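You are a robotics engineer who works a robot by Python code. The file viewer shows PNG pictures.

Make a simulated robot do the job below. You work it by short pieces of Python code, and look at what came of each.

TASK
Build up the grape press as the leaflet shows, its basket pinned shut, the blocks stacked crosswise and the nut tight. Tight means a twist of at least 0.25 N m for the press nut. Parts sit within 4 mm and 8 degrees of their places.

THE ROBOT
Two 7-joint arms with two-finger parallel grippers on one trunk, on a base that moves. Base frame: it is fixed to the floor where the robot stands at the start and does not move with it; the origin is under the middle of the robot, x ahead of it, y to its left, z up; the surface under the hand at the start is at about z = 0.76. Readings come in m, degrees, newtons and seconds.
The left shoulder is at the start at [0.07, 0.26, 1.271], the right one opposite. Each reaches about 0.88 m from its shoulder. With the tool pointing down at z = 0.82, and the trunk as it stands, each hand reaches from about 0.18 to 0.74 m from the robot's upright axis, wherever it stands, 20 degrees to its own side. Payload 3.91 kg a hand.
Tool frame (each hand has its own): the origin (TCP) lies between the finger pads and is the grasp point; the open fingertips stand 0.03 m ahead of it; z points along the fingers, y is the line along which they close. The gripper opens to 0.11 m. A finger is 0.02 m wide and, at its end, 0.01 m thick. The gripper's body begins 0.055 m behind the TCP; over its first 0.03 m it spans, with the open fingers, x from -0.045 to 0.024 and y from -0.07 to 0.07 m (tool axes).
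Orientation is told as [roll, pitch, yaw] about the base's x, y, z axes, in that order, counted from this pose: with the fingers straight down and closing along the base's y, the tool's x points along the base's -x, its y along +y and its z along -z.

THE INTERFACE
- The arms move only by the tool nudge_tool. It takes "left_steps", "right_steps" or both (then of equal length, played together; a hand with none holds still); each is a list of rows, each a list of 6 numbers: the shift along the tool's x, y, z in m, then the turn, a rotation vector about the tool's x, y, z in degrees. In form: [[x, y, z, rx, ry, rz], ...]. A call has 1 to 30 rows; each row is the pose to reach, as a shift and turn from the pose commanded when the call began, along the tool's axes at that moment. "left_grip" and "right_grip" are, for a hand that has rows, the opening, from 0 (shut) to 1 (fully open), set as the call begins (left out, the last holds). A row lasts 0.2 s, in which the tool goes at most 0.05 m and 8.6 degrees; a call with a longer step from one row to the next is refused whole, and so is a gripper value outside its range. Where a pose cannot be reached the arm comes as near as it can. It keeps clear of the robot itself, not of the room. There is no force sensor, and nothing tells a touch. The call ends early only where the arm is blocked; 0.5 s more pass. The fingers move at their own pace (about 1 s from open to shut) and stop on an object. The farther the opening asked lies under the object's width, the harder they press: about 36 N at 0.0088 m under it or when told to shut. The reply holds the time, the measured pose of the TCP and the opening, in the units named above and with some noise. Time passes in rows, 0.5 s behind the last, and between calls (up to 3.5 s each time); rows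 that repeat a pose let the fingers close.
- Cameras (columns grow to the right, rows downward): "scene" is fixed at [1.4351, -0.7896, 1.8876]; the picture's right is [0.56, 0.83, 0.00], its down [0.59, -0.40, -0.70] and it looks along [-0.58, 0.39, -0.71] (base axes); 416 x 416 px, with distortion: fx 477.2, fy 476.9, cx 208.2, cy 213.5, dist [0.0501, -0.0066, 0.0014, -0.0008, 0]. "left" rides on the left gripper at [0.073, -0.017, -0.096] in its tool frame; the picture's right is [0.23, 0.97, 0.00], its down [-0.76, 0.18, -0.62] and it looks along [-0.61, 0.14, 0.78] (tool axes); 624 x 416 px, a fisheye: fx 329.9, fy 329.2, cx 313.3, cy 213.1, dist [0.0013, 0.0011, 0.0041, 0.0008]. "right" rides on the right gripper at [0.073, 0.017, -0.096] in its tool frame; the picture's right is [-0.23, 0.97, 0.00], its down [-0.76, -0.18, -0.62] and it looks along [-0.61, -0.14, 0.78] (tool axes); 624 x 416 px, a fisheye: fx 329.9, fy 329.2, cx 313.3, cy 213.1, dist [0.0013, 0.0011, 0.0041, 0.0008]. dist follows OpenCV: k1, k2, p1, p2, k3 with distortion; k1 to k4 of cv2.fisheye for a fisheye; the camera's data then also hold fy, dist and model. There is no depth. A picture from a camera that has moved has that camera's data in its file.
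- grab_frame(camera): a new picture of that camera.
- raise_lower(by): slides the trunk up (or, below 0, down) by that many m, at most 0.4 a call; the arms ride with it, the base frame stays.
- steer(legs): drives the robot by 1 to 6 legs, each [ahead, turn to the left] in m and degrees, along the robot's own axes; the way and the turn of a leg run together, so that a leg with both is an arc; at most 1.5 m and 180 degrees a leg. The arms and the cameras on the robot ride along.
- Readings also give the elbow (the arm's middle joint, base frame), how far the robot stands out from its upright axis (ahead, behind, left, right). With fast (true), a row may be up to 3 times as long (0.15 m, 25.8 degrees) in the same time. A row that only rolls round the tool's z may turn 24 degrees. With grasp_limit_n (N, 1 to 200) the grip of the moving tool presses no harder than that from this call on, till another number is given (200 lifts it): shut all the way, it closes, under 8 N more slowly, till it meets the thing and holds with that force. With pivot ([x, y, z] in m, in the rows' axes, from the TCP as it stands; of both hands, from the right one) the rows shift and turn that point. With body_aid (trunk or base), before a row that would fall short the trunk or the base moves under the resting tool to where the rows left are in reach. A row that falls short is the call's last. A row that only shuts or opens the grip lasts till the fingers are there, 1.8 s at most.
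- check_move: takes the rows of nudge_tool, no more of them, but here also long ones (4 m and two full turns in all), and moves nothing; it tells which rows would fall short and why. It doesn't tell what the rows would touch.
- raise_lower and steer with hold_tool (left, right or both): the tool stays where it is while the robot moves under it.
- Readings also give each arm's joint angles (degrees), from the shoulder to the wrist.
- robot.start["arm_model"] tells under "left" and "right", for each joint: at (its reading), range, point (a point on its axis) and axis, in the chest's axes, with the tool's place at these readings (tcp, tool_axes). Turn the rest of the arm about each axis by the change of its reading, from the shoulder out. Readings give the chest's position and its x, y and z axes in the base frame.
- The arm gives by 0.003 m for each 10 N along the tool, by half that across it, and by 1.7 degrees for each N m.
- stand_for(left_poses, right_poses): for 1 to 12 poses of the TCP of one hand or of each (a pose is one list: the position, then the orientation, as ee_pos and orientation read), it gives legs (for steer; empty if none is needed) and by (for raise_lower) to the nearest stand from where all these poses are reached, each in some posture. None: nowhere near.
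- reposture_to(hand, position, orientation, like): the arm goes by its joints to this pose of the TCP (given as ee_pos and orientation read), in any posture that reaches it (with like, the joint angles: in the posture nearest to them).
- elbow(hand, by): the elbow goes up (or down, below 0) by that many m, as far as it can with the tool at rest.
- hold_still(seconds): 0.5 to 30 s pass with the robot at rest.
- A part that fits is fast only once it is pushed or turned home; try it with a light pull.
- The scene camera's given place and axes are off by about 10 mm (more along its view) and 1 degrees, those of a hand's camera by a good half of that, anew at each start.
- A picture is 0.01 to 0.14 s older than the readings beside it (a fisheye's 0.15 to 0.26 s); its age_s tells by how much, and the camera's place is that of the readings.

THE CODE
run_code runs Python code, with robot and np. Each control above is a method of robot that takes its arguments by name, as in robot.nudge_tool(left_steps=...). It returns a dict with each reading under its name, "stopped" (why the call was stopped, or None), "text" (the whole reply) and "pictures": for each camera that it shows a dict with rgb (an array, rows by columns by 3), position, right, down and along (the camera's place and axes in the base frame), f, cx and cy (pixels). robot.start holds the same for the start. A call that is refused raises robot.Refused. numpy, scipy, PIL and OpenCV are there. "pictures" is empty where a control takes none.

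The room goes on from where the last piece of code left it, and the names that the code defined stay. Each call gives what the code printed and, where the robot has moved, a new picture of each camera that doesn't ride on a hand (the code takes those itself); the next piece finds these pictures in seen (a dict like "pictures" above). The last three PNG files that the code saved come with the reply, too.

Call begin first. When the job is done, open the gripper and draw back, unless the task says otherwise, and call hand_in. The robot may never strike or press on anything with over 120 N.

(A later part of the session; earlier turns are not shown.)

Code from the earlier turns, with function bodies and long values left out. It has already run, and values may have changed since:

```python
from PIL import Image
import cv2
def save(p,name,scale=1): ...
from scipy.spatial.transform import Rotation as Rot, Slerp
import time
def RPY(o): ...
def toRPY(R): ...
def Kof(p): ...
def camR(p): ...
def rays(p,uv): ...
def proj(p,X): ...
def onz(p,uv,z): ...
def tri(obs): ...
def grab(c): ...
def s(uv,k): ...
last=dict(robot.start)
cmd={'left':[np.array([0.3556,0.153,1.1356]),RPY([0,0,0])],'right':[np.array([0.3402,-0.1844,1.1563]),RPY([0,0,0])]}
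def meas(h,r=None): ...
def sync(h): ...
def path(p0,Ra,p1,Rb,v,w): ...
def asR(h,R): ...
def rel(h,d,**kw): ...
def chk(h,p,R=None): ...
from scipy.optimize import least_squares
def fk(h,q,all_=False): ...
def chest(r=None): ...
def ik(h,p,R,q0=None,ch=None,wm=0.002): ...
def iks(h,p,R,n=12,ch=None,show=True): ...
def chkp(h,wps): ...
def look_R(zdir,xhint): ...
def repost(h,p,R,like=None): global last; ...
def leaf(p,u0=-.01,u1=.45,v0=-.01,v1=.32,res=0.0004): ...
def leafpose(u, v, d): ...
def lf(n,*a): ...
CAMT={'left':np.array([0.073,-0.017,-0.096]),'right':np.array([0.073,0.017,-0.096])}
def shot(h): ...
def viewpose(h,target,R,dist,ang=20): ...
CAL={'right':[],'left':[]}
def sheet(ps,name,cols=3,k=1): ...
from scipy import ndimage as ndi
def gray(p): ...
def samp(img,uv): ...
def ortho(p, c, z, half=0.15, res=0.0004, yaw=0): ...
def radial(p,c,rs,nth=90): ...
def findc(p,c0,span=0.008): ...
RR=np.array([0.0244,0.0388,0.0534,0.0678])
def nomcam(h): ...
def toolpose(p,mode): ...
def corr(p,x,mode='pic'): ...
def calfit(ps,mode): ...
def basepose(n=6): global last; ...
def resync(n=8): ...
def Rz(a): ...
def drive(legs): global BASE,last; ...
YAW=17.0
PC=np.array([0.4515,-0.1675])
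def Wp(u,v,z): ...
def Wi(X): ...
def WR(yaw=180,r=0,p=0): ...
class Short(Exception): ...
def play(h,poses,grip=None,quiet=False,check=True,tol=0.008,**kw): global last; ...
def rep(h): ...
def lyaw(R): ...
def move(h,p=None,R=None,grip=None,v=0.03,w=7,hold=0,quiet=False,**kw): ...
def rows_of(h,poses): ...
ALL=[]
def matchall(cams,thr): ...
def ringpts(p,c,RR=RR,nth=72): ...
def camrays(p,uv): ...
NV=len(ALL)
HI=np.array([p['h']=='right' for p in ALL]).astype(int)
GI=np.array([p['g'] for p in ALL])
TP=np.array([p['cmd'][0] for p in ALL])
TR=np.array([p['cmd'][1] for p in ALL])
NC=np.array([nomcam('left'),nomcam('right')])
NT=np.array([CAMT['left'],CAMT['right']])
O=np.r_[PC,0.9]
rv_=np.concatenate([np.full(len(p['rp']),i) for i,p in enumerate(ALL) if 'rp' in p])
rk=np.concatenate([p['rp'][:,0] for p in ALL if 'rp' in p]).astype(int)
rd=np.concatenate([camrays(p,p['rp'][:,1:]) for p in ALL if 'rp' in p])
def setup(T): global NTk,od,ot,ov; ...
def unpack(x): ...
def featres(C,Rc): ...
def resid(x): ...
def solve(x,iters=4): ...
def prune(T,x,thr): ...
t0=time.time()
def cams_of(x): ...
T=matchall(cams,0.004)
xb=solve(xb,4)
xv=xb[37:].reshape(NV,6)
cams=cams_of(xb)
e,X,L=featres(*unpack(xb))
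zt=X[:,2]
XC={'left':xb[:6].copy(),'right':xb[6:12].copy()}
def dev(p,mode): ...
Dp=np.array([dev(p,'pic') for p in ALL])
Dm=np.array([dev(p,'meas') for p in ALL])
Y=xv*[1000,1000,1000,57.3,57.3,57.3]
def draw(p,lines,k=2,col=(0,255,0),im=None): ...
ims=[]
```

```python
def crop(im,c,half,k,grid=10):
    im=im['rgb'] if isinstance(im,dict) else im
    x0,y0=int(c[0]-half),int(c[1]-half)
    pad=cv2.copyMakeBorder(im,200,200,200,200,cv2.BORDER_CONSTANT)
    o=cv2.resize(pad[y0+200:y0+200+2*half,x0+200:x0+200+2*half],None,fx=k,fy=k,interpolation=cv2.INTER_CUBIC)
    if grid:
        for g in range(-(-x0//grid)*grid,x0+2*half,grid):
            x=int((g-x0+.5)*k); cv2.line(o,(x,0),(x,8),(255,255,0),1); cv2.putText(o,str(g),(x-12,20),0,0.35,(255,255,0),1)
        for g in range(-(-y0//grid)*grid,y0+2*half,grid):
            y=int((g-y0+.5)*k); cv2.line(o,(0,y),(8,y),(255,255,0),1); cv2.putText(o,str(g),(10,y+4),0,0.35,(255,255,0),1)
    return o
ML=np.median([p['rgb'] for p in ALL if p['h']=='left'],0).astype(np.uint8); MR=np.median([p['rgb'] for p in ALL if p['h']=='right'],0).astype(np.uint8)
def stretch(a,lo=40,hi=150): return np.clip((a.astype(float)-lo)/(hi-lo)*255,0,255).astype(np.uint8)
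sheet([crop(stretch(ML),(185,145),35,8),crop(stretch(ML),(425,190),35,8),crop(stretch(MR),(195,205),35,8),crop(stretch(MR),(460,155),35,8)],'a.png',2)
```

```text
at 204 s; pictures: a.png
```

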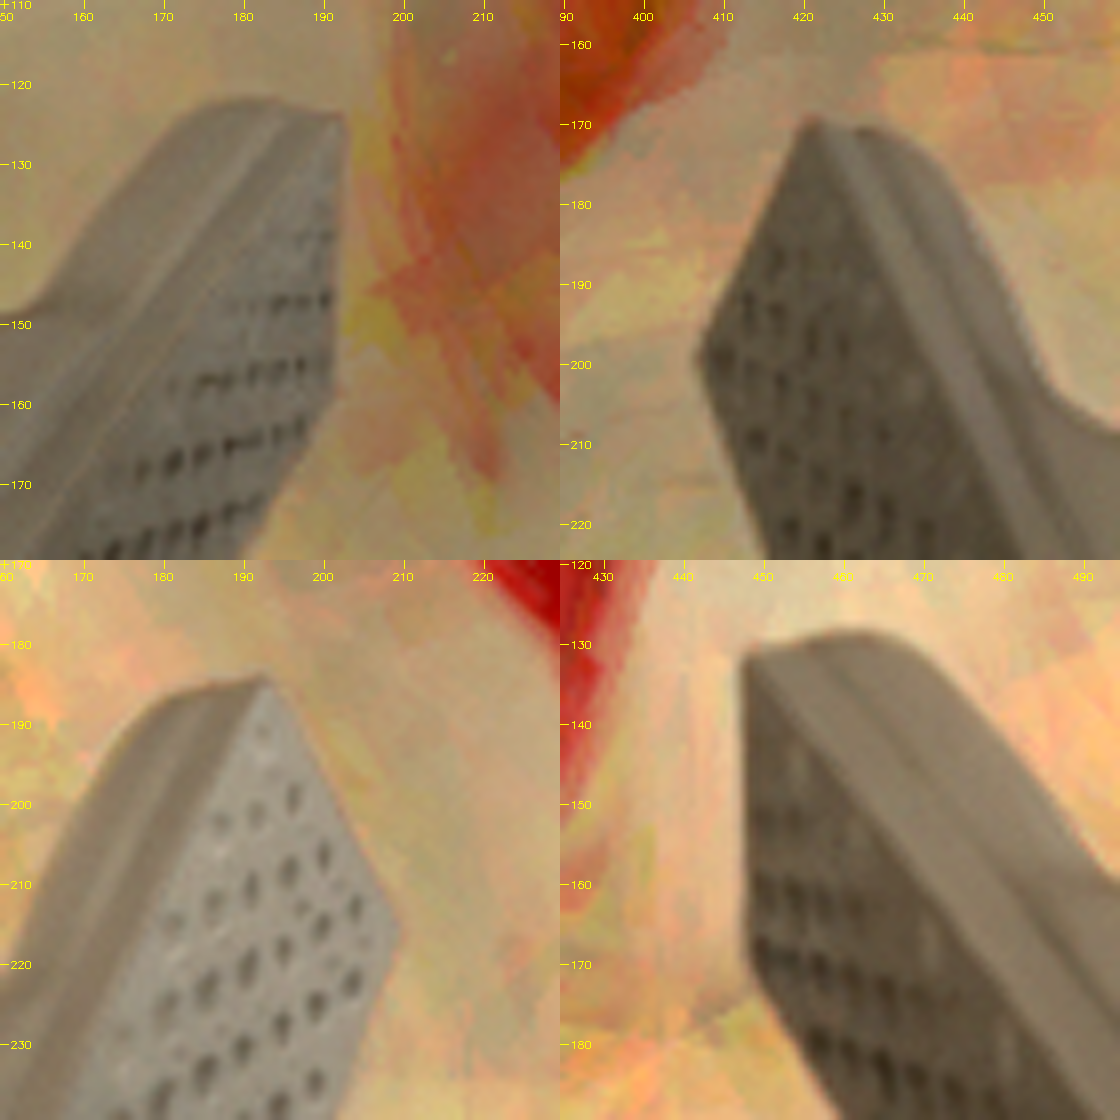

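```python
FC={'left':np.array([(192.8,123.8),(191.3,159.3),(420.5,168.7),(406.3,199.0)]),'right':np.array([(192.8,183.5),(209.7,216.0),(447.0,131.3),(447.8,170.3)])}
FX=np.array([[.01,-.055,.03],[-.01,-.055,.03],[.01,.055,.03],[-.01,.055,.03]])
FD={h:camrays(CAL[h][0],FC[h]) for h in FC}
def fres(h,xc,FX=FX):
    Rc=nomcam(h)@Rot.from_rotvec(xc[3:]).as_matrix(); v=(FX-CAMT[h]-xc[:3])@Rc; v/=np.linalg.norm(v,axis=1)[:,None]
    return (v-FD[h])*330
for h in FC:
    print(fres(h,XC[h])[:,:2].ravel())
    s_=least_squares(lambda d:fres(h,XC[h]+np.r_[d,0,0,0]).ravel(),np.zeros(3)); print(h,s_.x*1000,s_.fun.std())
    s_=least_squares(lambda d:fres(h,XC[h]+np.r_[d[:3],0,0,0],FX*[d[3],1,1]).ravel(),[0,0,0,1]); print(h,s_.x*1000,s_.fun.std())
```

```text
[ 0.9382 -0.6965  1.1122  0.3263 -1.998  -1.6064 -2.2557 -0.4196]
left [-1.0008 -0.1808  2.2294] 0.47945162279826564
left [ -1.1284  -0.1698   2.3886 953.5492] 0.09258833332243809
[ 3.1991 -5.112   3.1815 -4.2991 -5.1904 -3.642  -4.9864 -2.9711]
right [-1.243  -0.5132  5.5896] 0.5505688512903943
right [ -1.3776  -0.5228   5.7322 950.6913] 0.06889069346239812
at 204 s; pictures: none, as the robot has not moved
```

```python
XC['right']=XC['right']+np.array([-0.0001,-0.0004,0.0034,0,0,0]); XC['left']=XC['left']+np.array([0,-0.0001,0,0,0,0])
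OFF={'left':np.array([0.0012,-0.0001,-0.0011]),'right':np.array([0,0,0.0013])}
for h in cmd: cmd[h][0]=cmd[h][0]+OFF[h]
def meas(h,r=None):
    r=r or last
    return np.array(r[h+'_ee_pos'],float)+OFF[h],RPY(r[h+'_orientation'])
def repost(h,p,R,like=None):
    global last
    R=asR(h,R); like=last[h+'_joint angles'] if like is None else like
    last=robot.reposture_to(hand=h,position=[float(x) for x in np.array(p)-OFF[h]],orientation=[float(x) for x in toRPY(R)],like=[float(x) for x in like])
    cmd[h]=[np.array(p,float),R]; rep(h)
def shot(h,loaded=False):
    raw=grab(h); p=dict(raw); p['h']=h; p['cmd']=(cmd[h][0].copy(),cmd[h][1].copy()); p['meas']=meas(h); p['raw']=raw
    tp,Rp=toolpose(p,'pic'); tm,Rm=p['meas']; tc,Rc=p['cmd']
    rp=Rot.from_matrix(Rp@Rc.T).as_rotvec(); rm=Rot.from_matrix(Rm@Rc.T).as_rotvec()
    if loaded: t=tm; R=Rot.from_rotvec(0.5*rp+0.5*rm).as_matrix()@Rc
    else: t=tc+0.35*(tm-tc); R=Rot.from_rotvec(0.4*rp+0.2*rm).as_matrix()@Rc
    p['tool']=(t,R); x=XC[h]
    p['position']=t+R@(CAMT[h]+x[:3]); p['right'],p['down'],p['along']=(R@nomcam(h)@Rot.from_rotvec(x[3:]).as_matrix()).T
    p['w']=last[h+'_gripper_width']
    return p
cams=cams_of(xb)
for q in cams: q['position']=q['position']+np.array([0,0,0.8165-0.8186])
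PC=np.array([0.4520,-0.1669]); ZD=0.8165
# spout direction
sheet([ortho(cams[i],PC,0.81,0.2,0.0005,YAW) for i in (13,18,35,41)],'a.png',2)
save(cams[25],'b.png',2.5); save(cams[27],'c.png',2.5)
```

```text
at 204 s; pictures: a.png, b.png, c.png
```

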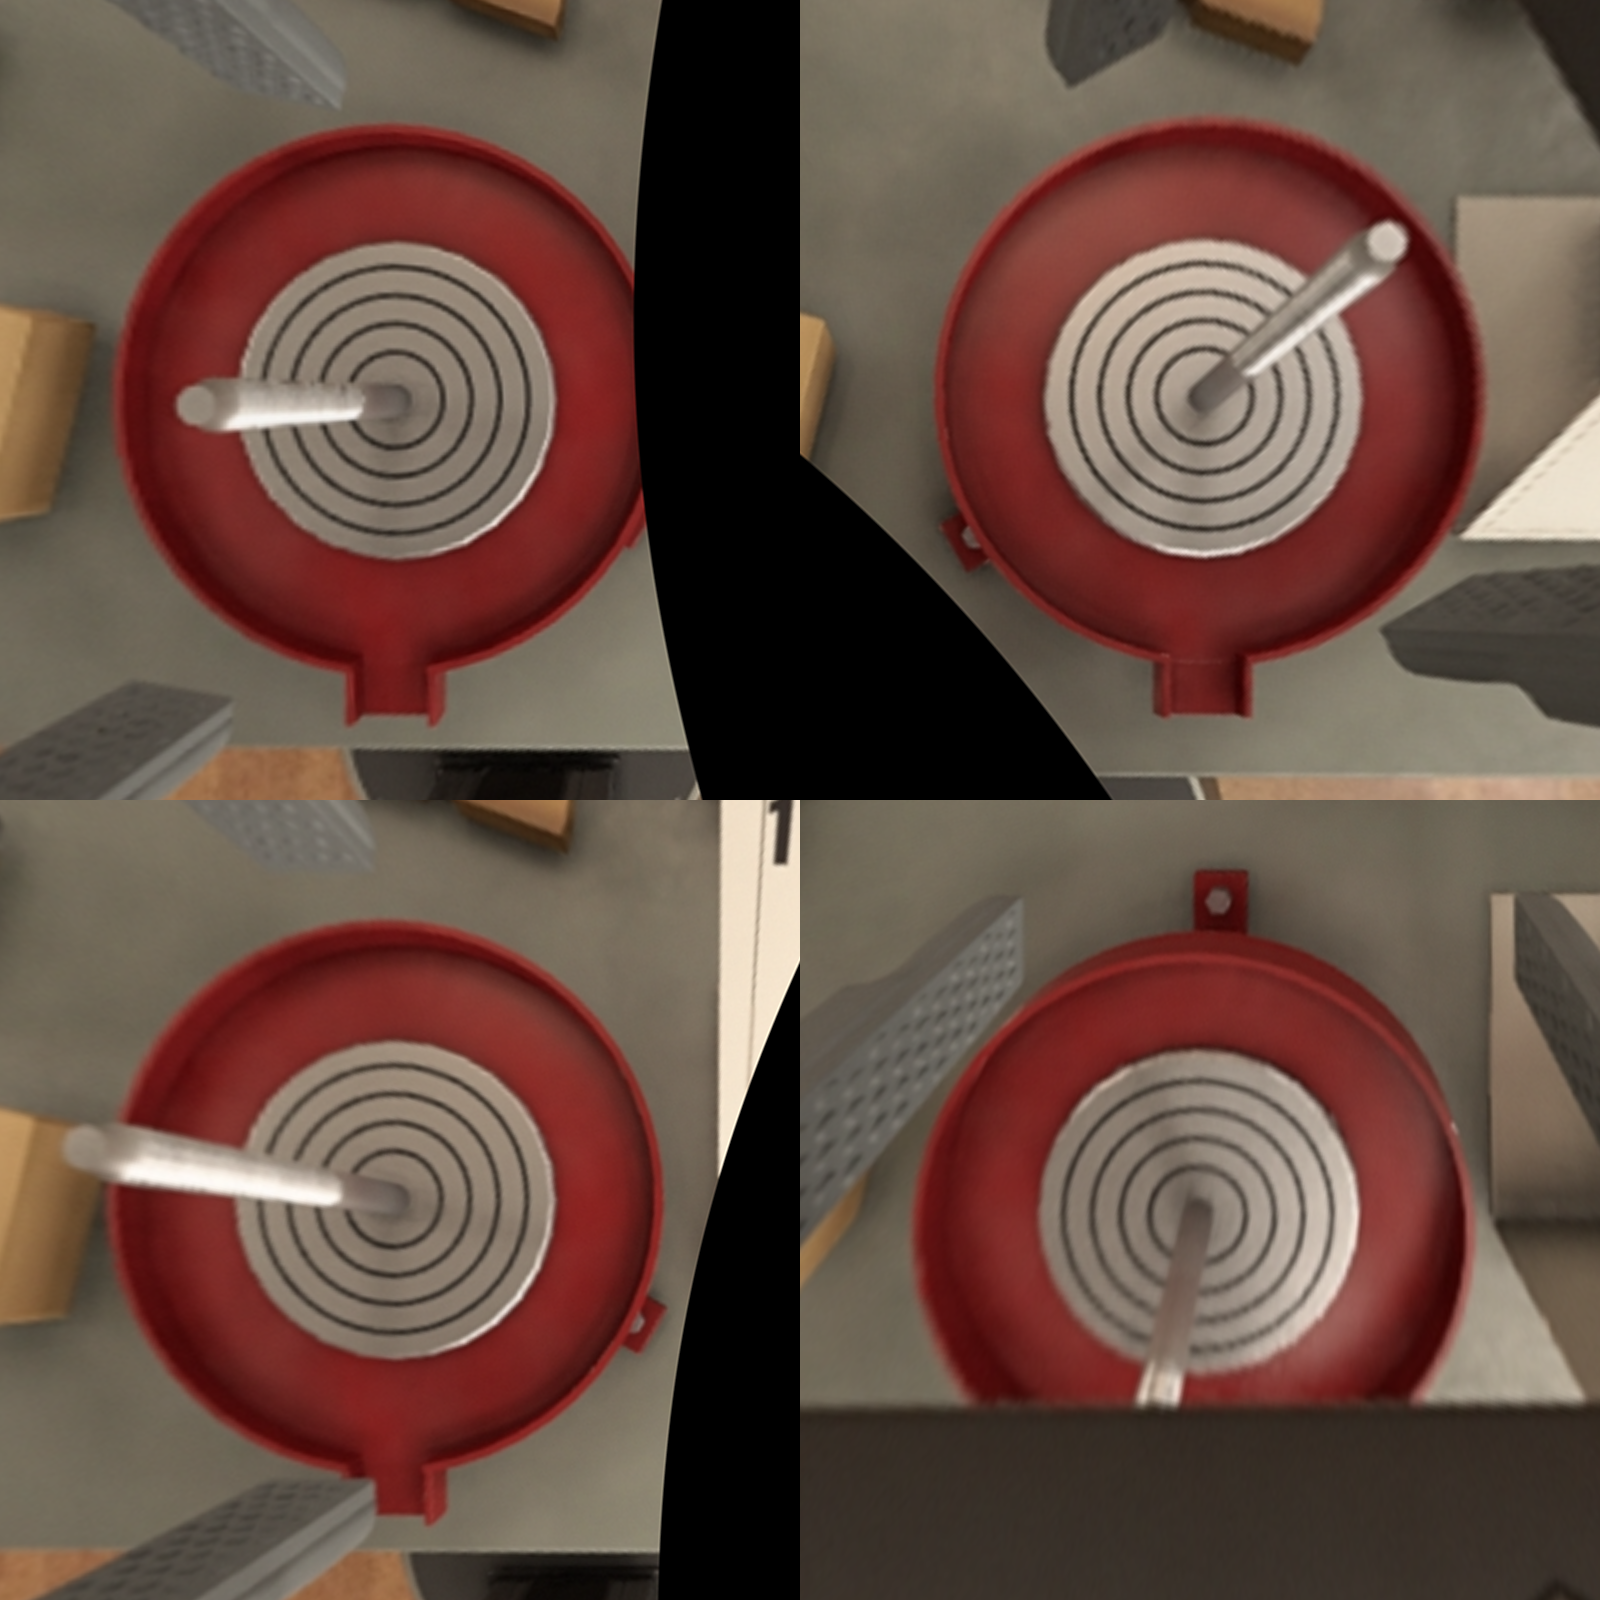

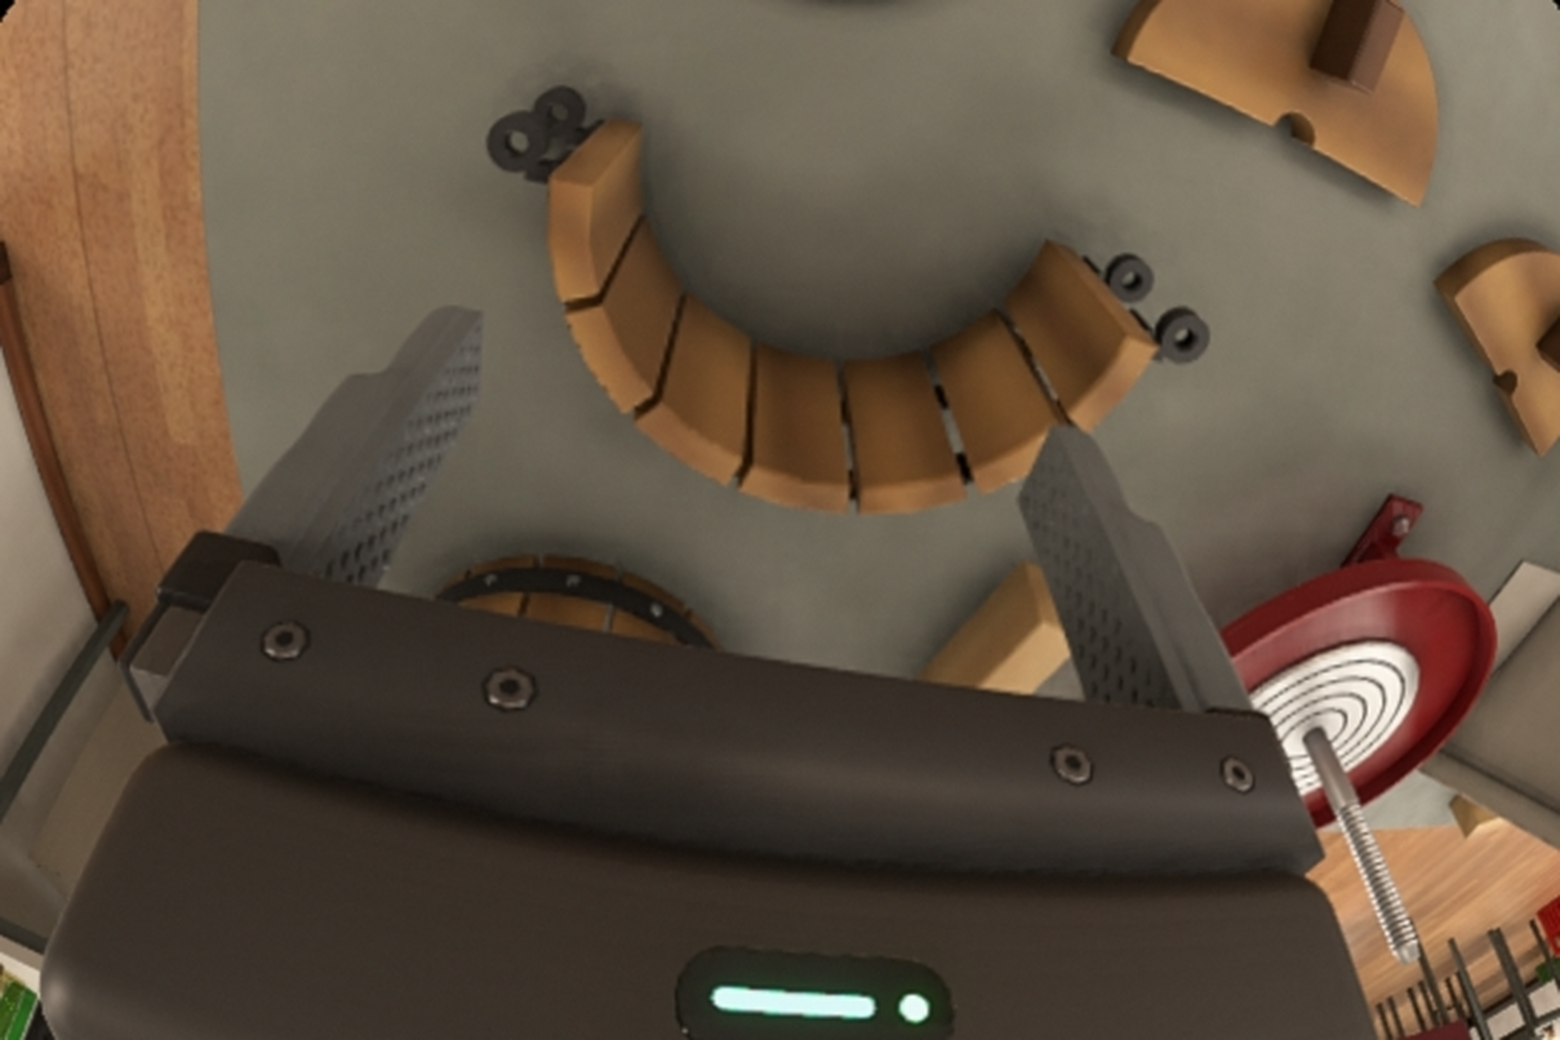

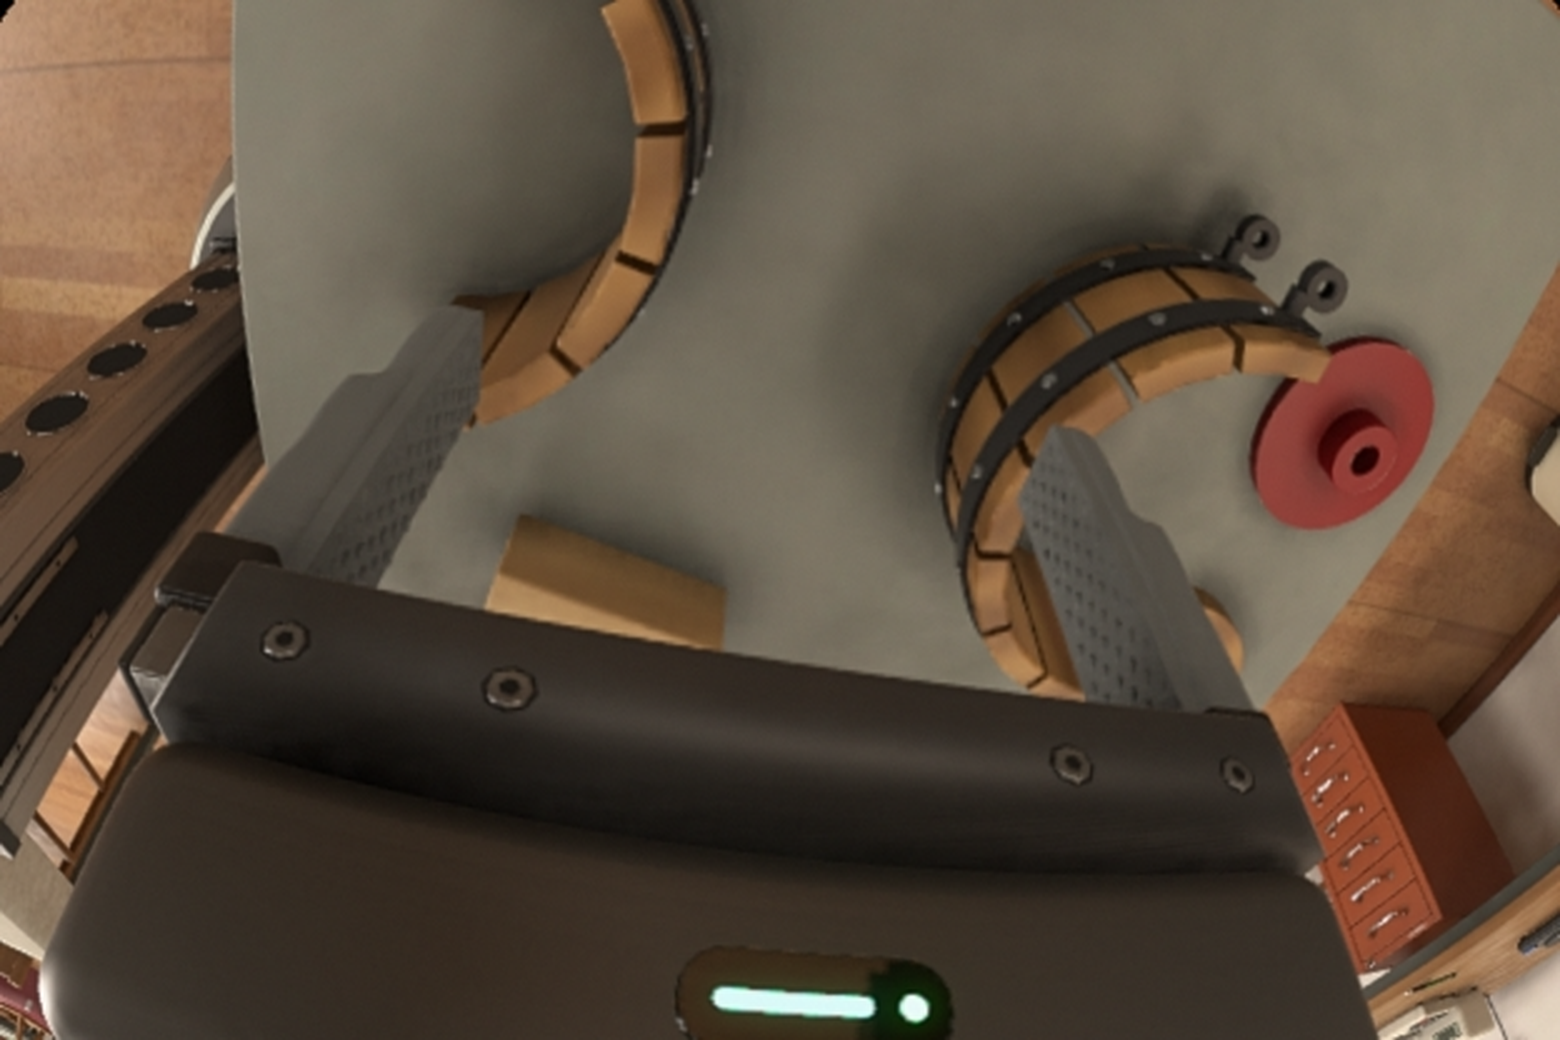

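```python
YAW=16.55
sheet([cams[i]['rgb'][:290] for i in (23,26,28,29)],'a.png',2,1.5)
sheet([cams[i]['rgb'][:290] for i in (30,31,32,22)],'b.png',2,1.5)
```

```text
at 204 s; pictures: a.png, b.png
```

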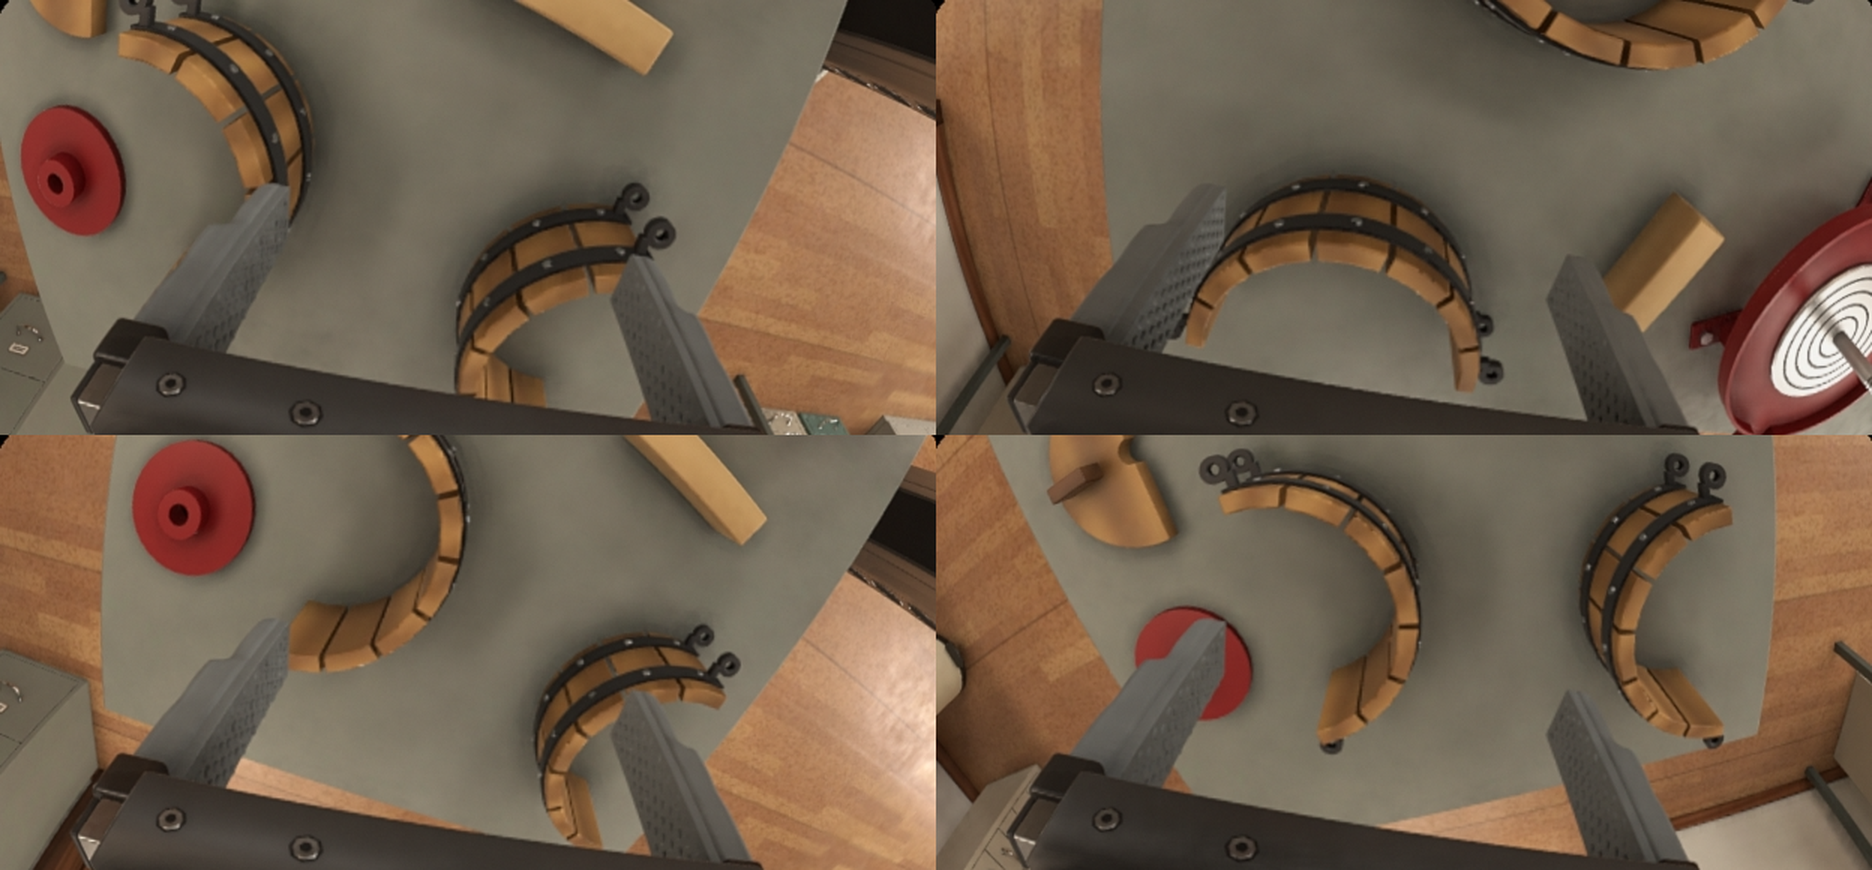

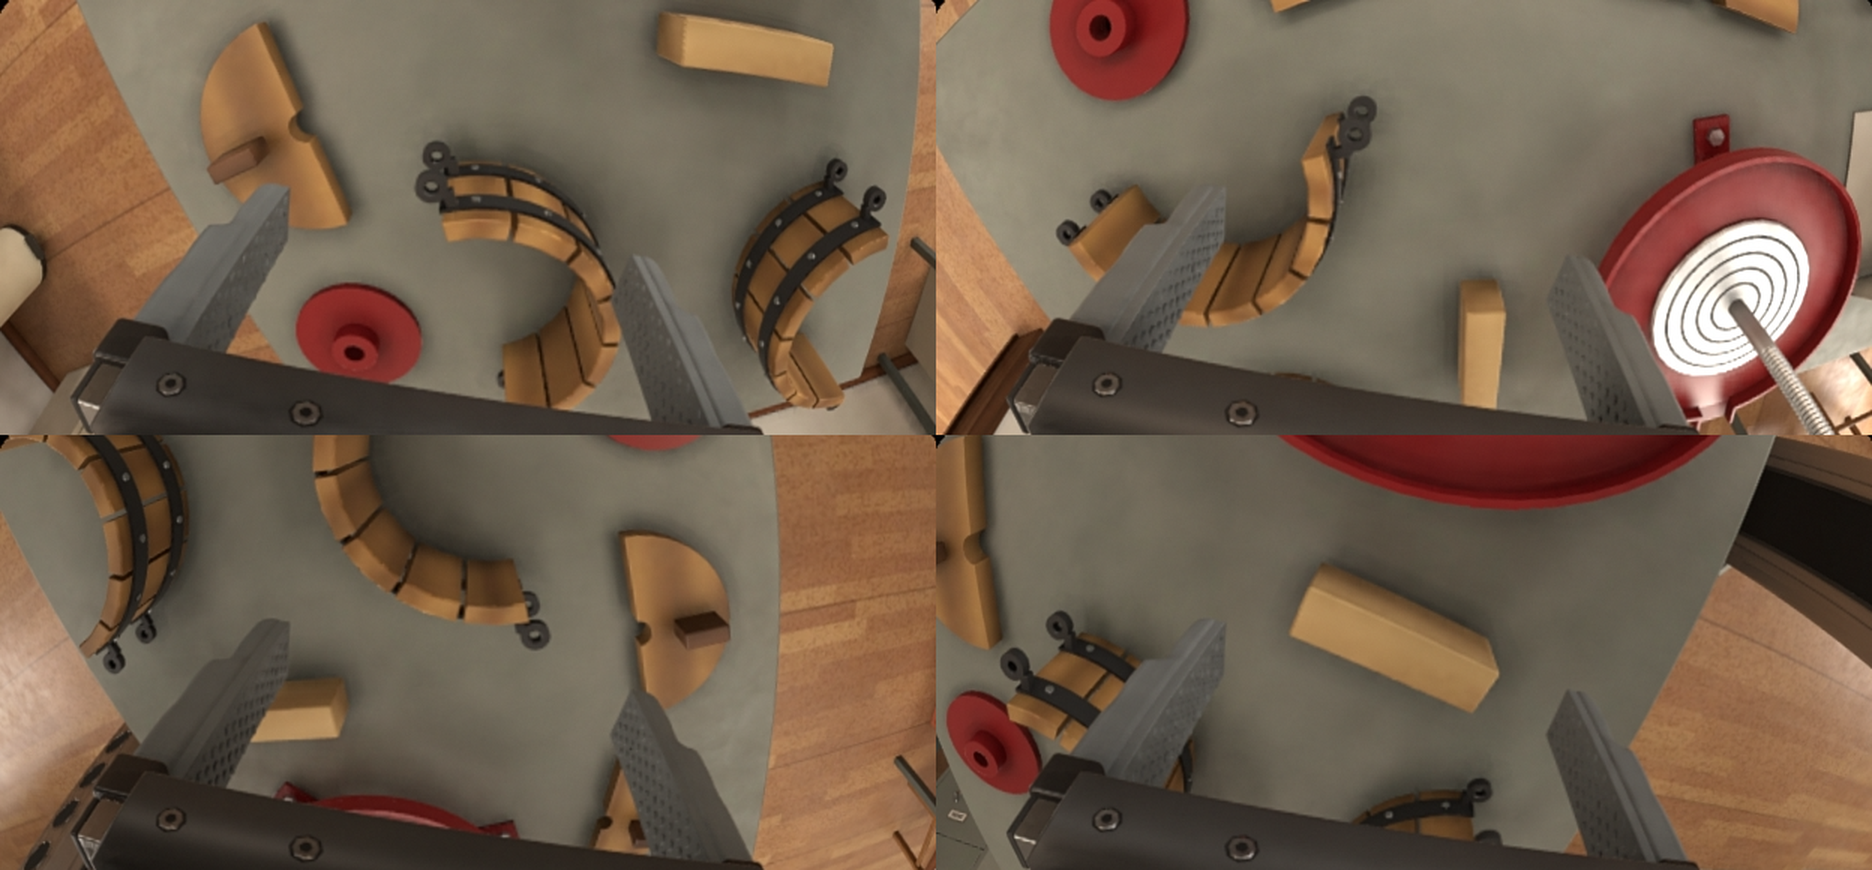

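```python
def T_(obs):
    o=[(cams[i],s((x%936,y%435) if k==1.5 else (x,y),k)) for i,x,y,k in obs]
    X,e=tri(o); return Wi(X),e
D=dict(
BRU=[(25,1183,331,2.5),(29,1214,469,1.5),(30,431,186,1.5),(31,1355,134,1.5),(32,535,634,1.5),(22,1014,665,1.5)],
BRL=[(25,1130,275,2.5),(29,1241,461,1.5),(30,436,156,1.5),(31,1362,109,1.5),(22,1059,626,1.5)],
BLU=[(25,516,140,2.5),(27,1325,286,2.5),(31,1066,232,1.5)],
BLL=[(25,559,109,2.5),(27,1259,237,2.5),(31,1101,200,1.5)],
ARU=[(23,660,234,1.5),(28,729,665,1.5),(29,1712,475,1.5),(30,874,199,1.5),(32,113,658,1.5)],
ARL=[(23,635,197,1.5),(28,703,636,1.5),(29,1677,465,1.5),(30,836,170,1.5),(32,146,628,1.5)],
BRin=[(25,1130,337,2.5),(29,1226,514,1.5),(30,448,241,1.5),(31,1302,160,1.5),(23,119,56,1.5)],
BRinb=[(25,1047,240,2.5),(31,1326,114,1.5),(32,514,560,1.5)],
BLin=[(25,592,184,2.5),(27,1318,381,2.5)],
BLinb=[(25,641,125,2.5),(31,1139,186,1.5),(28,308,602,1.5)],
ARin=[(29,1731,524,1.5),(28,724,708,1.5),(30,884,251,1.5),(26,1457,390,1.5)],
)
for k,v in D.items(): print(k,*T_(v))
sheet([ortho(cams[i],Wp(0.03,0.39,0),0.84,0.2,0.0005,YAW) for i in (25,26,29,28)],'a.png',2)
```

```text
BRU [0.2049 0.2437 0.8339] [0.0009, 0.0004, 0.0001, 0.0007, 0.0002, 0.0008]
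BRL [0.205  0.244  0.7833] [0.0005, 0.001, 0.0002, 0.0007, 0.0007]
BLU [0.2137 0.4599 0.826 ] [0.0007, 0.0001, 0.0007]
BLL [0.2137 0.4594 0.775 ] [0.0004, 0.0004, 0.0006]
ARU [-0.0955  0.3241  0.8234] [0.0001, 0.0013, 0.0009, 0.0009, 0.0011]
ARL [-0.0959  0.3247  0.7716] [0.0003, 0.001, 0.0005, 0.0009, 0.0012]
BRin [0.2034 0.2711 0.8493] [0.0004, 0.0007, 0.0003, 0.0007, 0.0002]
BRinb [0.2041 0.271  0.7609] [0.0014, 0.0007, 0.0009]
BLin [0.2101 0.4319 0.8499] [0.0006, 0.0006]
BLinb [0.2087 0.4317 0.7607] [0.0005, 0.0022, 0.0018]
ARin [-0.0903  0.3493  0.852 ] [0.0007, 0.0043, 0.0025, 0.0012]
at 204 s; pictures: a.png
```

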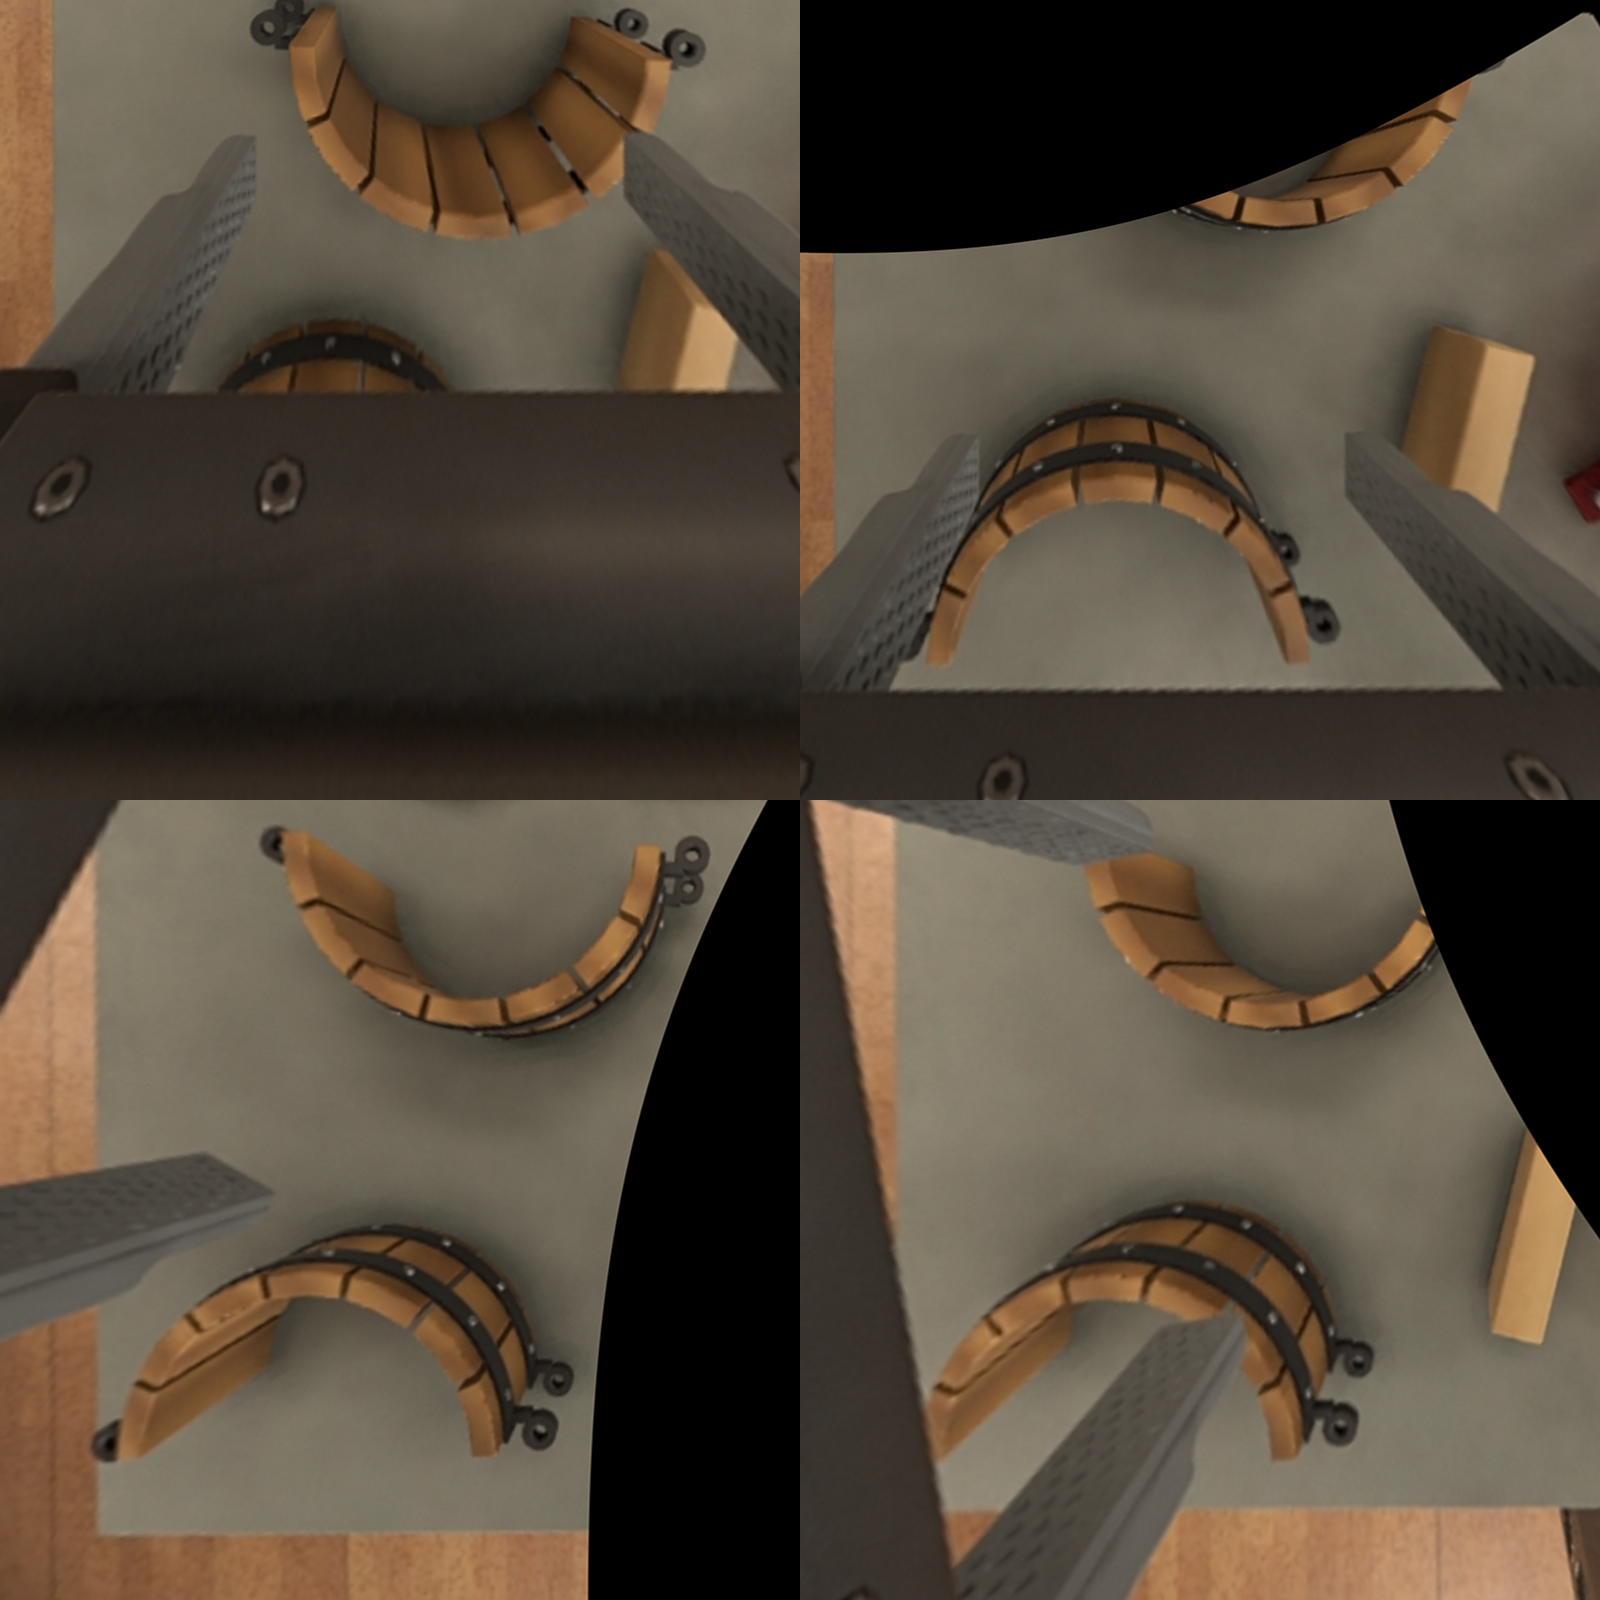

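```python
from scipy.optimize import minimize
def prep(p,sig=0.6):
    if 'sm' not in p: p['sm']=[ndi.spline_filter(ndi.gaussian_filter(np.sqrt(p['rgb'][...,c].astype(float)),sig),3) for c in range(3)]
    return p['sm']
def col(p,X):
    uv=proj(p,X.reshape(-1,3)); return np.stack([ndi.map_coordinates(c,[uv[:,1],uv[:,0]],order=3,prefilter=False,mode='nearest') for c in prep(p)],-1)
def edge_score(p,X,N,e=None):
    e=e or np.linalg.norm(X.mean(0)-p['position'])/330*0.7
    return np.sqrt(np.linalg.norm(col(p,X+N*e)-col(p,X-N*e),axis=1)+0.05)
def circ(c,r,a0=0,a1=360,n=48):
    a=np.radians(np.linspace(a0,a1,n)); N=np.stack([np.cos(a),np.sin(a),0*a],1)@Rz(YAW).T
    return np.asarray(c)+r*N,N
def fitcirc(ps,cW,radii,freez=False,freer=False,span=0.002):
    c0=Wp(*cW); radii=np.array(radii)
    def f(x):
        c=c0+x[:3]*[1,1,freez]*1e-3; rr=radii+(x[3:]*1e-3 if freer else 0); tot=0
        XN=[circ(c,r) for r in rr]; X=np.vstack([a[0] for a in XN]); N=np.vstack([a[1] for a in XN])
        return -sum(edge_score(p,X,N).mean() for p in ps)
    g=np.arange(-span,span+1e-9,0.0005)*1000; n=3+len(radii)
    x0=min([np.r_[a,b,np.zeros(n-2)] for a in g for b in g],key=f)
    r=minimize(f,x0,method='Nelder-Mead',options=dict(initial_simplex=np.vstack([x0,x0+np.eye(n)*0.4]),xatol=0.02,fatol=1e-4,maxfev=600))
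    return Wi(c0+r.x[:3]*[1,1,freez]*1e-3),radii+(r.x[3:]*1e-3 if freer else 0)
def zoom(p,cW,half=0.02,n=300,lines=(),gain=1.0):
    c=Wp(*cW); res=2*half/n; im=ortho(p,c,c[2],half-1e-9,res,YAW)[:n,:n]
    im=np.clip(im.astype(float)*gain,0,255).astype(np.uint8).copy()
    for L in lines:
        L=np.asarray(L,float); d=L-p['position']; P=Wi(p['position']+d*((c[2]-p['position'][2])/d[:,2])[:,None])-cW
        uv=np.stack([n/2-P[:,1]/res-.5,n/2-P[:,0]/res-.5],1)
        cv2.polylines(im,[np.round(uv*16).astype(np.int32)],False,(0,255,0),1,cv2.LINE_AA,4)
    return im
c,r=fitcirc([cams[i] for i in (25,29,30,31,32,22)],[0.205,0.2438,0.834],[0.009,0.0043],True,True); print(c,r)
c2,r2=fitcirc([cams[i] for i in (25,27,31)],[0.2137,0.4597,0.826],[0.009,0.0043],True,True); print(c2,r2)
ims=[zoom(cams[i],c,lines=[circ(Wp(*c),x)[0] for x in r],gain=1.8) for i in (25,29,30,32)]+[zoom(cams[i],c2,lines=[circ(Wp(*c2),x)[0] for x in r2],gain=1.8) for i in (25,27,31)]
sheet(ims,'a.png',4)
move('right',Wp(0.05,-0.25,1.17),WR(180),quiet=True)
move('left',Wp(-0.07,0.43,1.0),WR(180),hold=2); A1=shot('left')
move('left',Wp(-0.09,0.47,0.96),WR(180),hold=2); A2=shot('left')
move('left',Wp(-0.09,0.39,0.96),WR(180),hold=2); A3=shot('left')
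sheet([p['rgb'][:260] for p in (A1,A2,A3)],'b.png',1,1.5)
```

```text
[0.2044 0.2436 0.8332] [0.0097 0.0024]
[0.212  0.4595 0.8269] [0.0097 0.002 ]
left W [-0.0686  0.4274  0.9996] w 0.1102 | err(W) mm [ 1.4 -2.6 -0.4] deg [-0.2 -0.1 -0.2] | q [117.6, 64.6, -131.0, 139.2, -70.8, -4.1, -21.2] 
left W [-0.0884  0.4684  0.9588] w 0.1102 | err(W) mm [ 1.6 -1.6 -1.2] deg [-0.1 -0.1 -0.2] | q [109.4, 74.4, -128.5, 135.0, -71.9, -10.1, -33.7] 
left W [-0.0894  0.3888  0.9589] w 0.1102 | err(W) mm [ 0.6 -1.2 -1.1] deg [-0.2 -0.1 -0.2] | q [103.4, 58.1, -127.3, 142.4, -67.8, -15.6, -12.0]
at 211 s; pictures: scene, a.png, b.png
```

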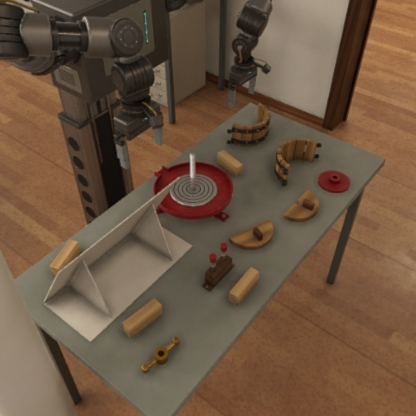

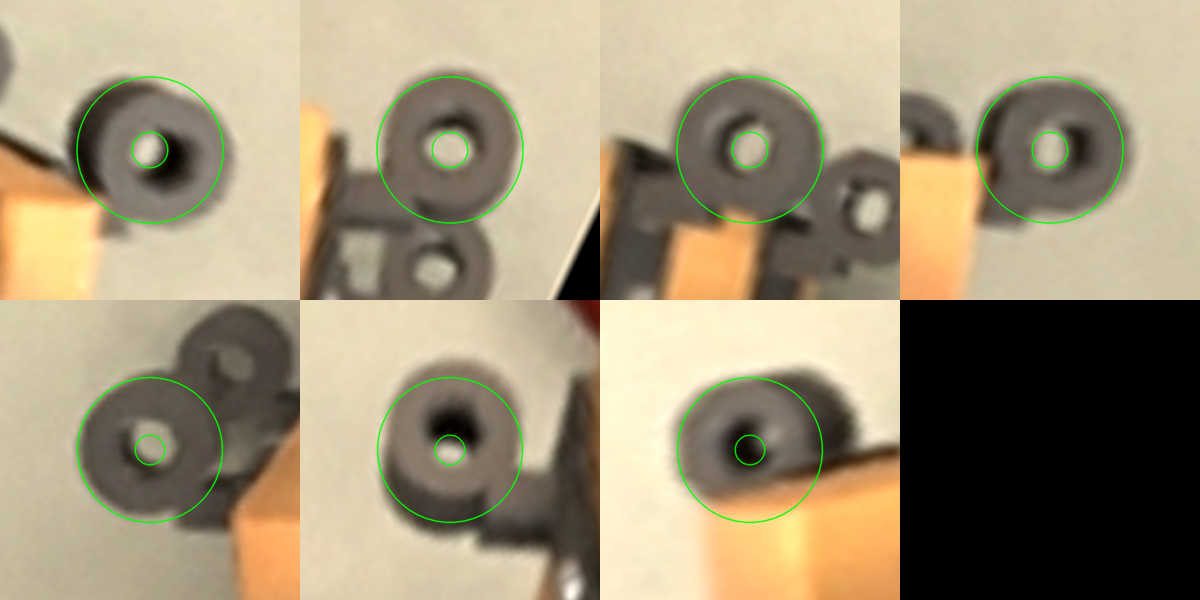

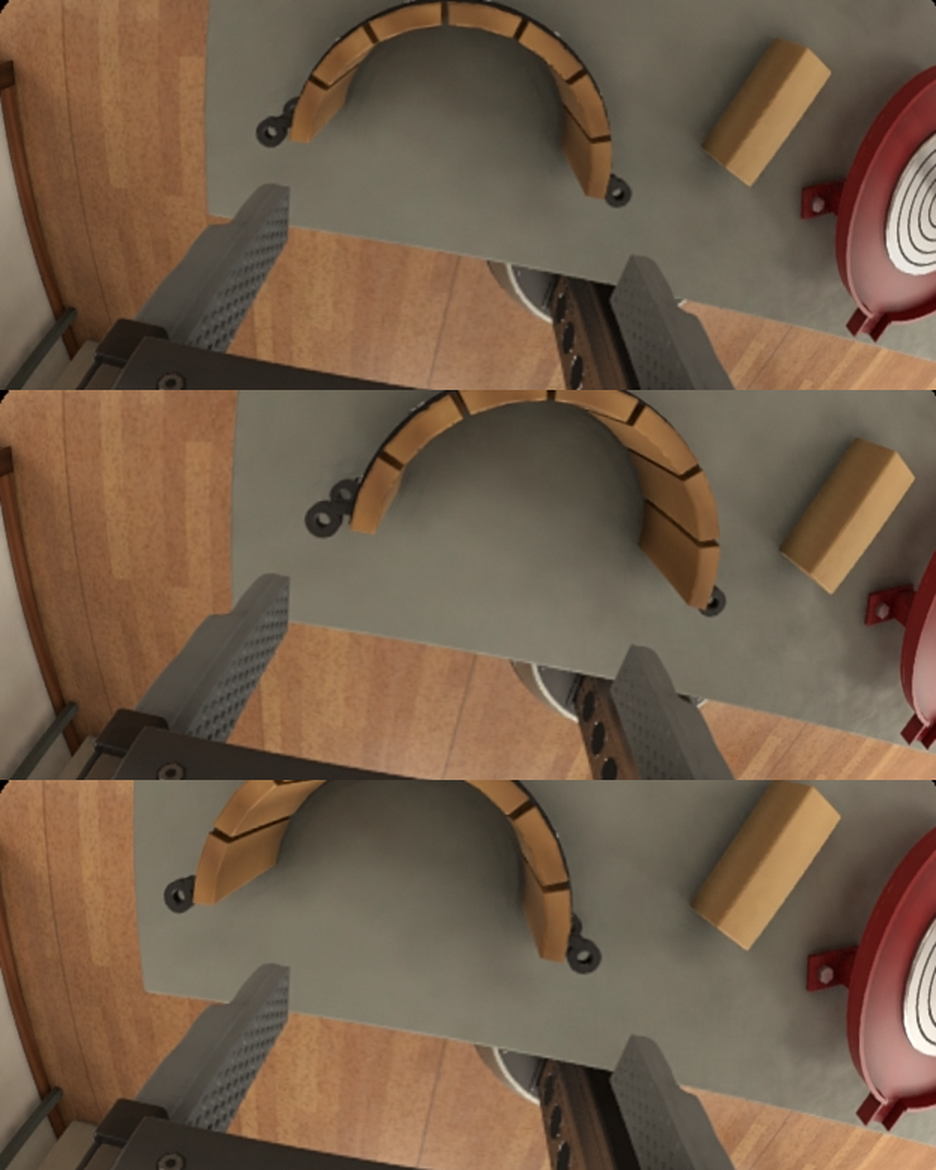

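```python
def ringedges(p,c,ro,ri,th):
    d=Wi(p['position'])-Wi(c); a=np.degrees(np.arctan2(d[1],d[0])); b=np.array([0,0,th])
    E=[circ(c,ro,a+95,a+265,24),circ(c-b,ro,a-85,a+85,24)]
    sh=th*np.hypot(d[0],d[1])/d[2]
    if ri and sh<1.6*ri:
        w=np.degrees(np.arccos(sh/2/ri))-8
        E+=[circ(c,ri,a-w,a+w,12),circ(c-b,ri,a+180-w,a+180+w,12)]
    return E
def fitring(ps,cW,dims=(0.009,0.0042,0.007),freez=False,free=False,span=0.002):
    c0=Wp(*cW); dims=np.array(dims)
    def f(x):
        c=c0+x[:3]*[1,1,freez]*1e-3; dd=dims+(x[3:]*1e-3 if free else 0); tot=0
        for p in ps:
            E=ringedges(p,c,*dd); tot-=edge_score(p,np.vstack([a[0] for a in E]),np.vstack([a[1] for a in E])).mean()
        return tot
    g=np.arange(-span,span+1e-9,0.0007)*1000; n=6 if free else 3
    x0=min([np.r_[a,b,np.zeros(n-2)] for a in g for b in g],key=f)
    r=minimize(f,x0,method='Nelder-Mead',options=dict(initial_simplex=np.vstack([x0,x0+np.eye(n)*0.4]),xatol=0.02,fatol=1e-4,maxfev=800))
    return Wi(c0+r.x[:3]*[1,1,freez]*1e-3),dims+(r.x[3:]*1e-3 if free else 0)
def zring(p,c,d,**kw): return zoom(p,c,lines=[e[0] for e in ringedges(p,Wp(*c),*d)],**kw)
ims=[]
LUG={}
for n,ps,g in [('BR',[cams[i] for i in (25,29,30,32,22)],Wi(np.r_[PC,0]+Rz(17)@[0.205,0.2438,0.834])),('BL',[cams[i] for i in (25,27,31)],Wi(np.r_[PC,0]+Rz(17)@[0.2137,0.4597,0.826])),
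   ('AR',[A3,A1,cams[23],cams[29]],Wi(tri([(A1,s((619,192),1.5)),(A3,s((585,957-780),1.5)),(cams[23],s((660,234),1.5))])[0])),
   ('AL',[A2,A1,A3],Wi(tri([(A1,s((270,132),1.5)),(A3,s((179,894-780),1.5)),(A2,s((323,519-390),1.5))])[0]))]:
    c,d=fitring(ps,g,freez=True,free=True); print(n,g,c,d); LUG[n]=c
    ims+=[zring(p,c,d,gain=1.8,n=250,half=0.016) for p in ps[:3]]
sheet(ims,'a.png',6)
```

```text
BR [0.2031 0.2454 0.834 ] [0.2046 0.2438 0.8362] [0.0092 0.0034 0.0046]
BL [0.2101 0.4614 0.826 ] [0.2128 0.4592 0.8283] [0.0091 0.0034 0.0053]
AR [-0.0926  0.3231  0.8262] [-0.0937  0.3231  0.8278] [0.0088 0.0036 0.0057]
AL [-0.092   0.5383  0.8363] [-0.0923  0.5381  0.8382] [0.0087 0.0036 0.0061]
at 211 s; pictures: a.png
```

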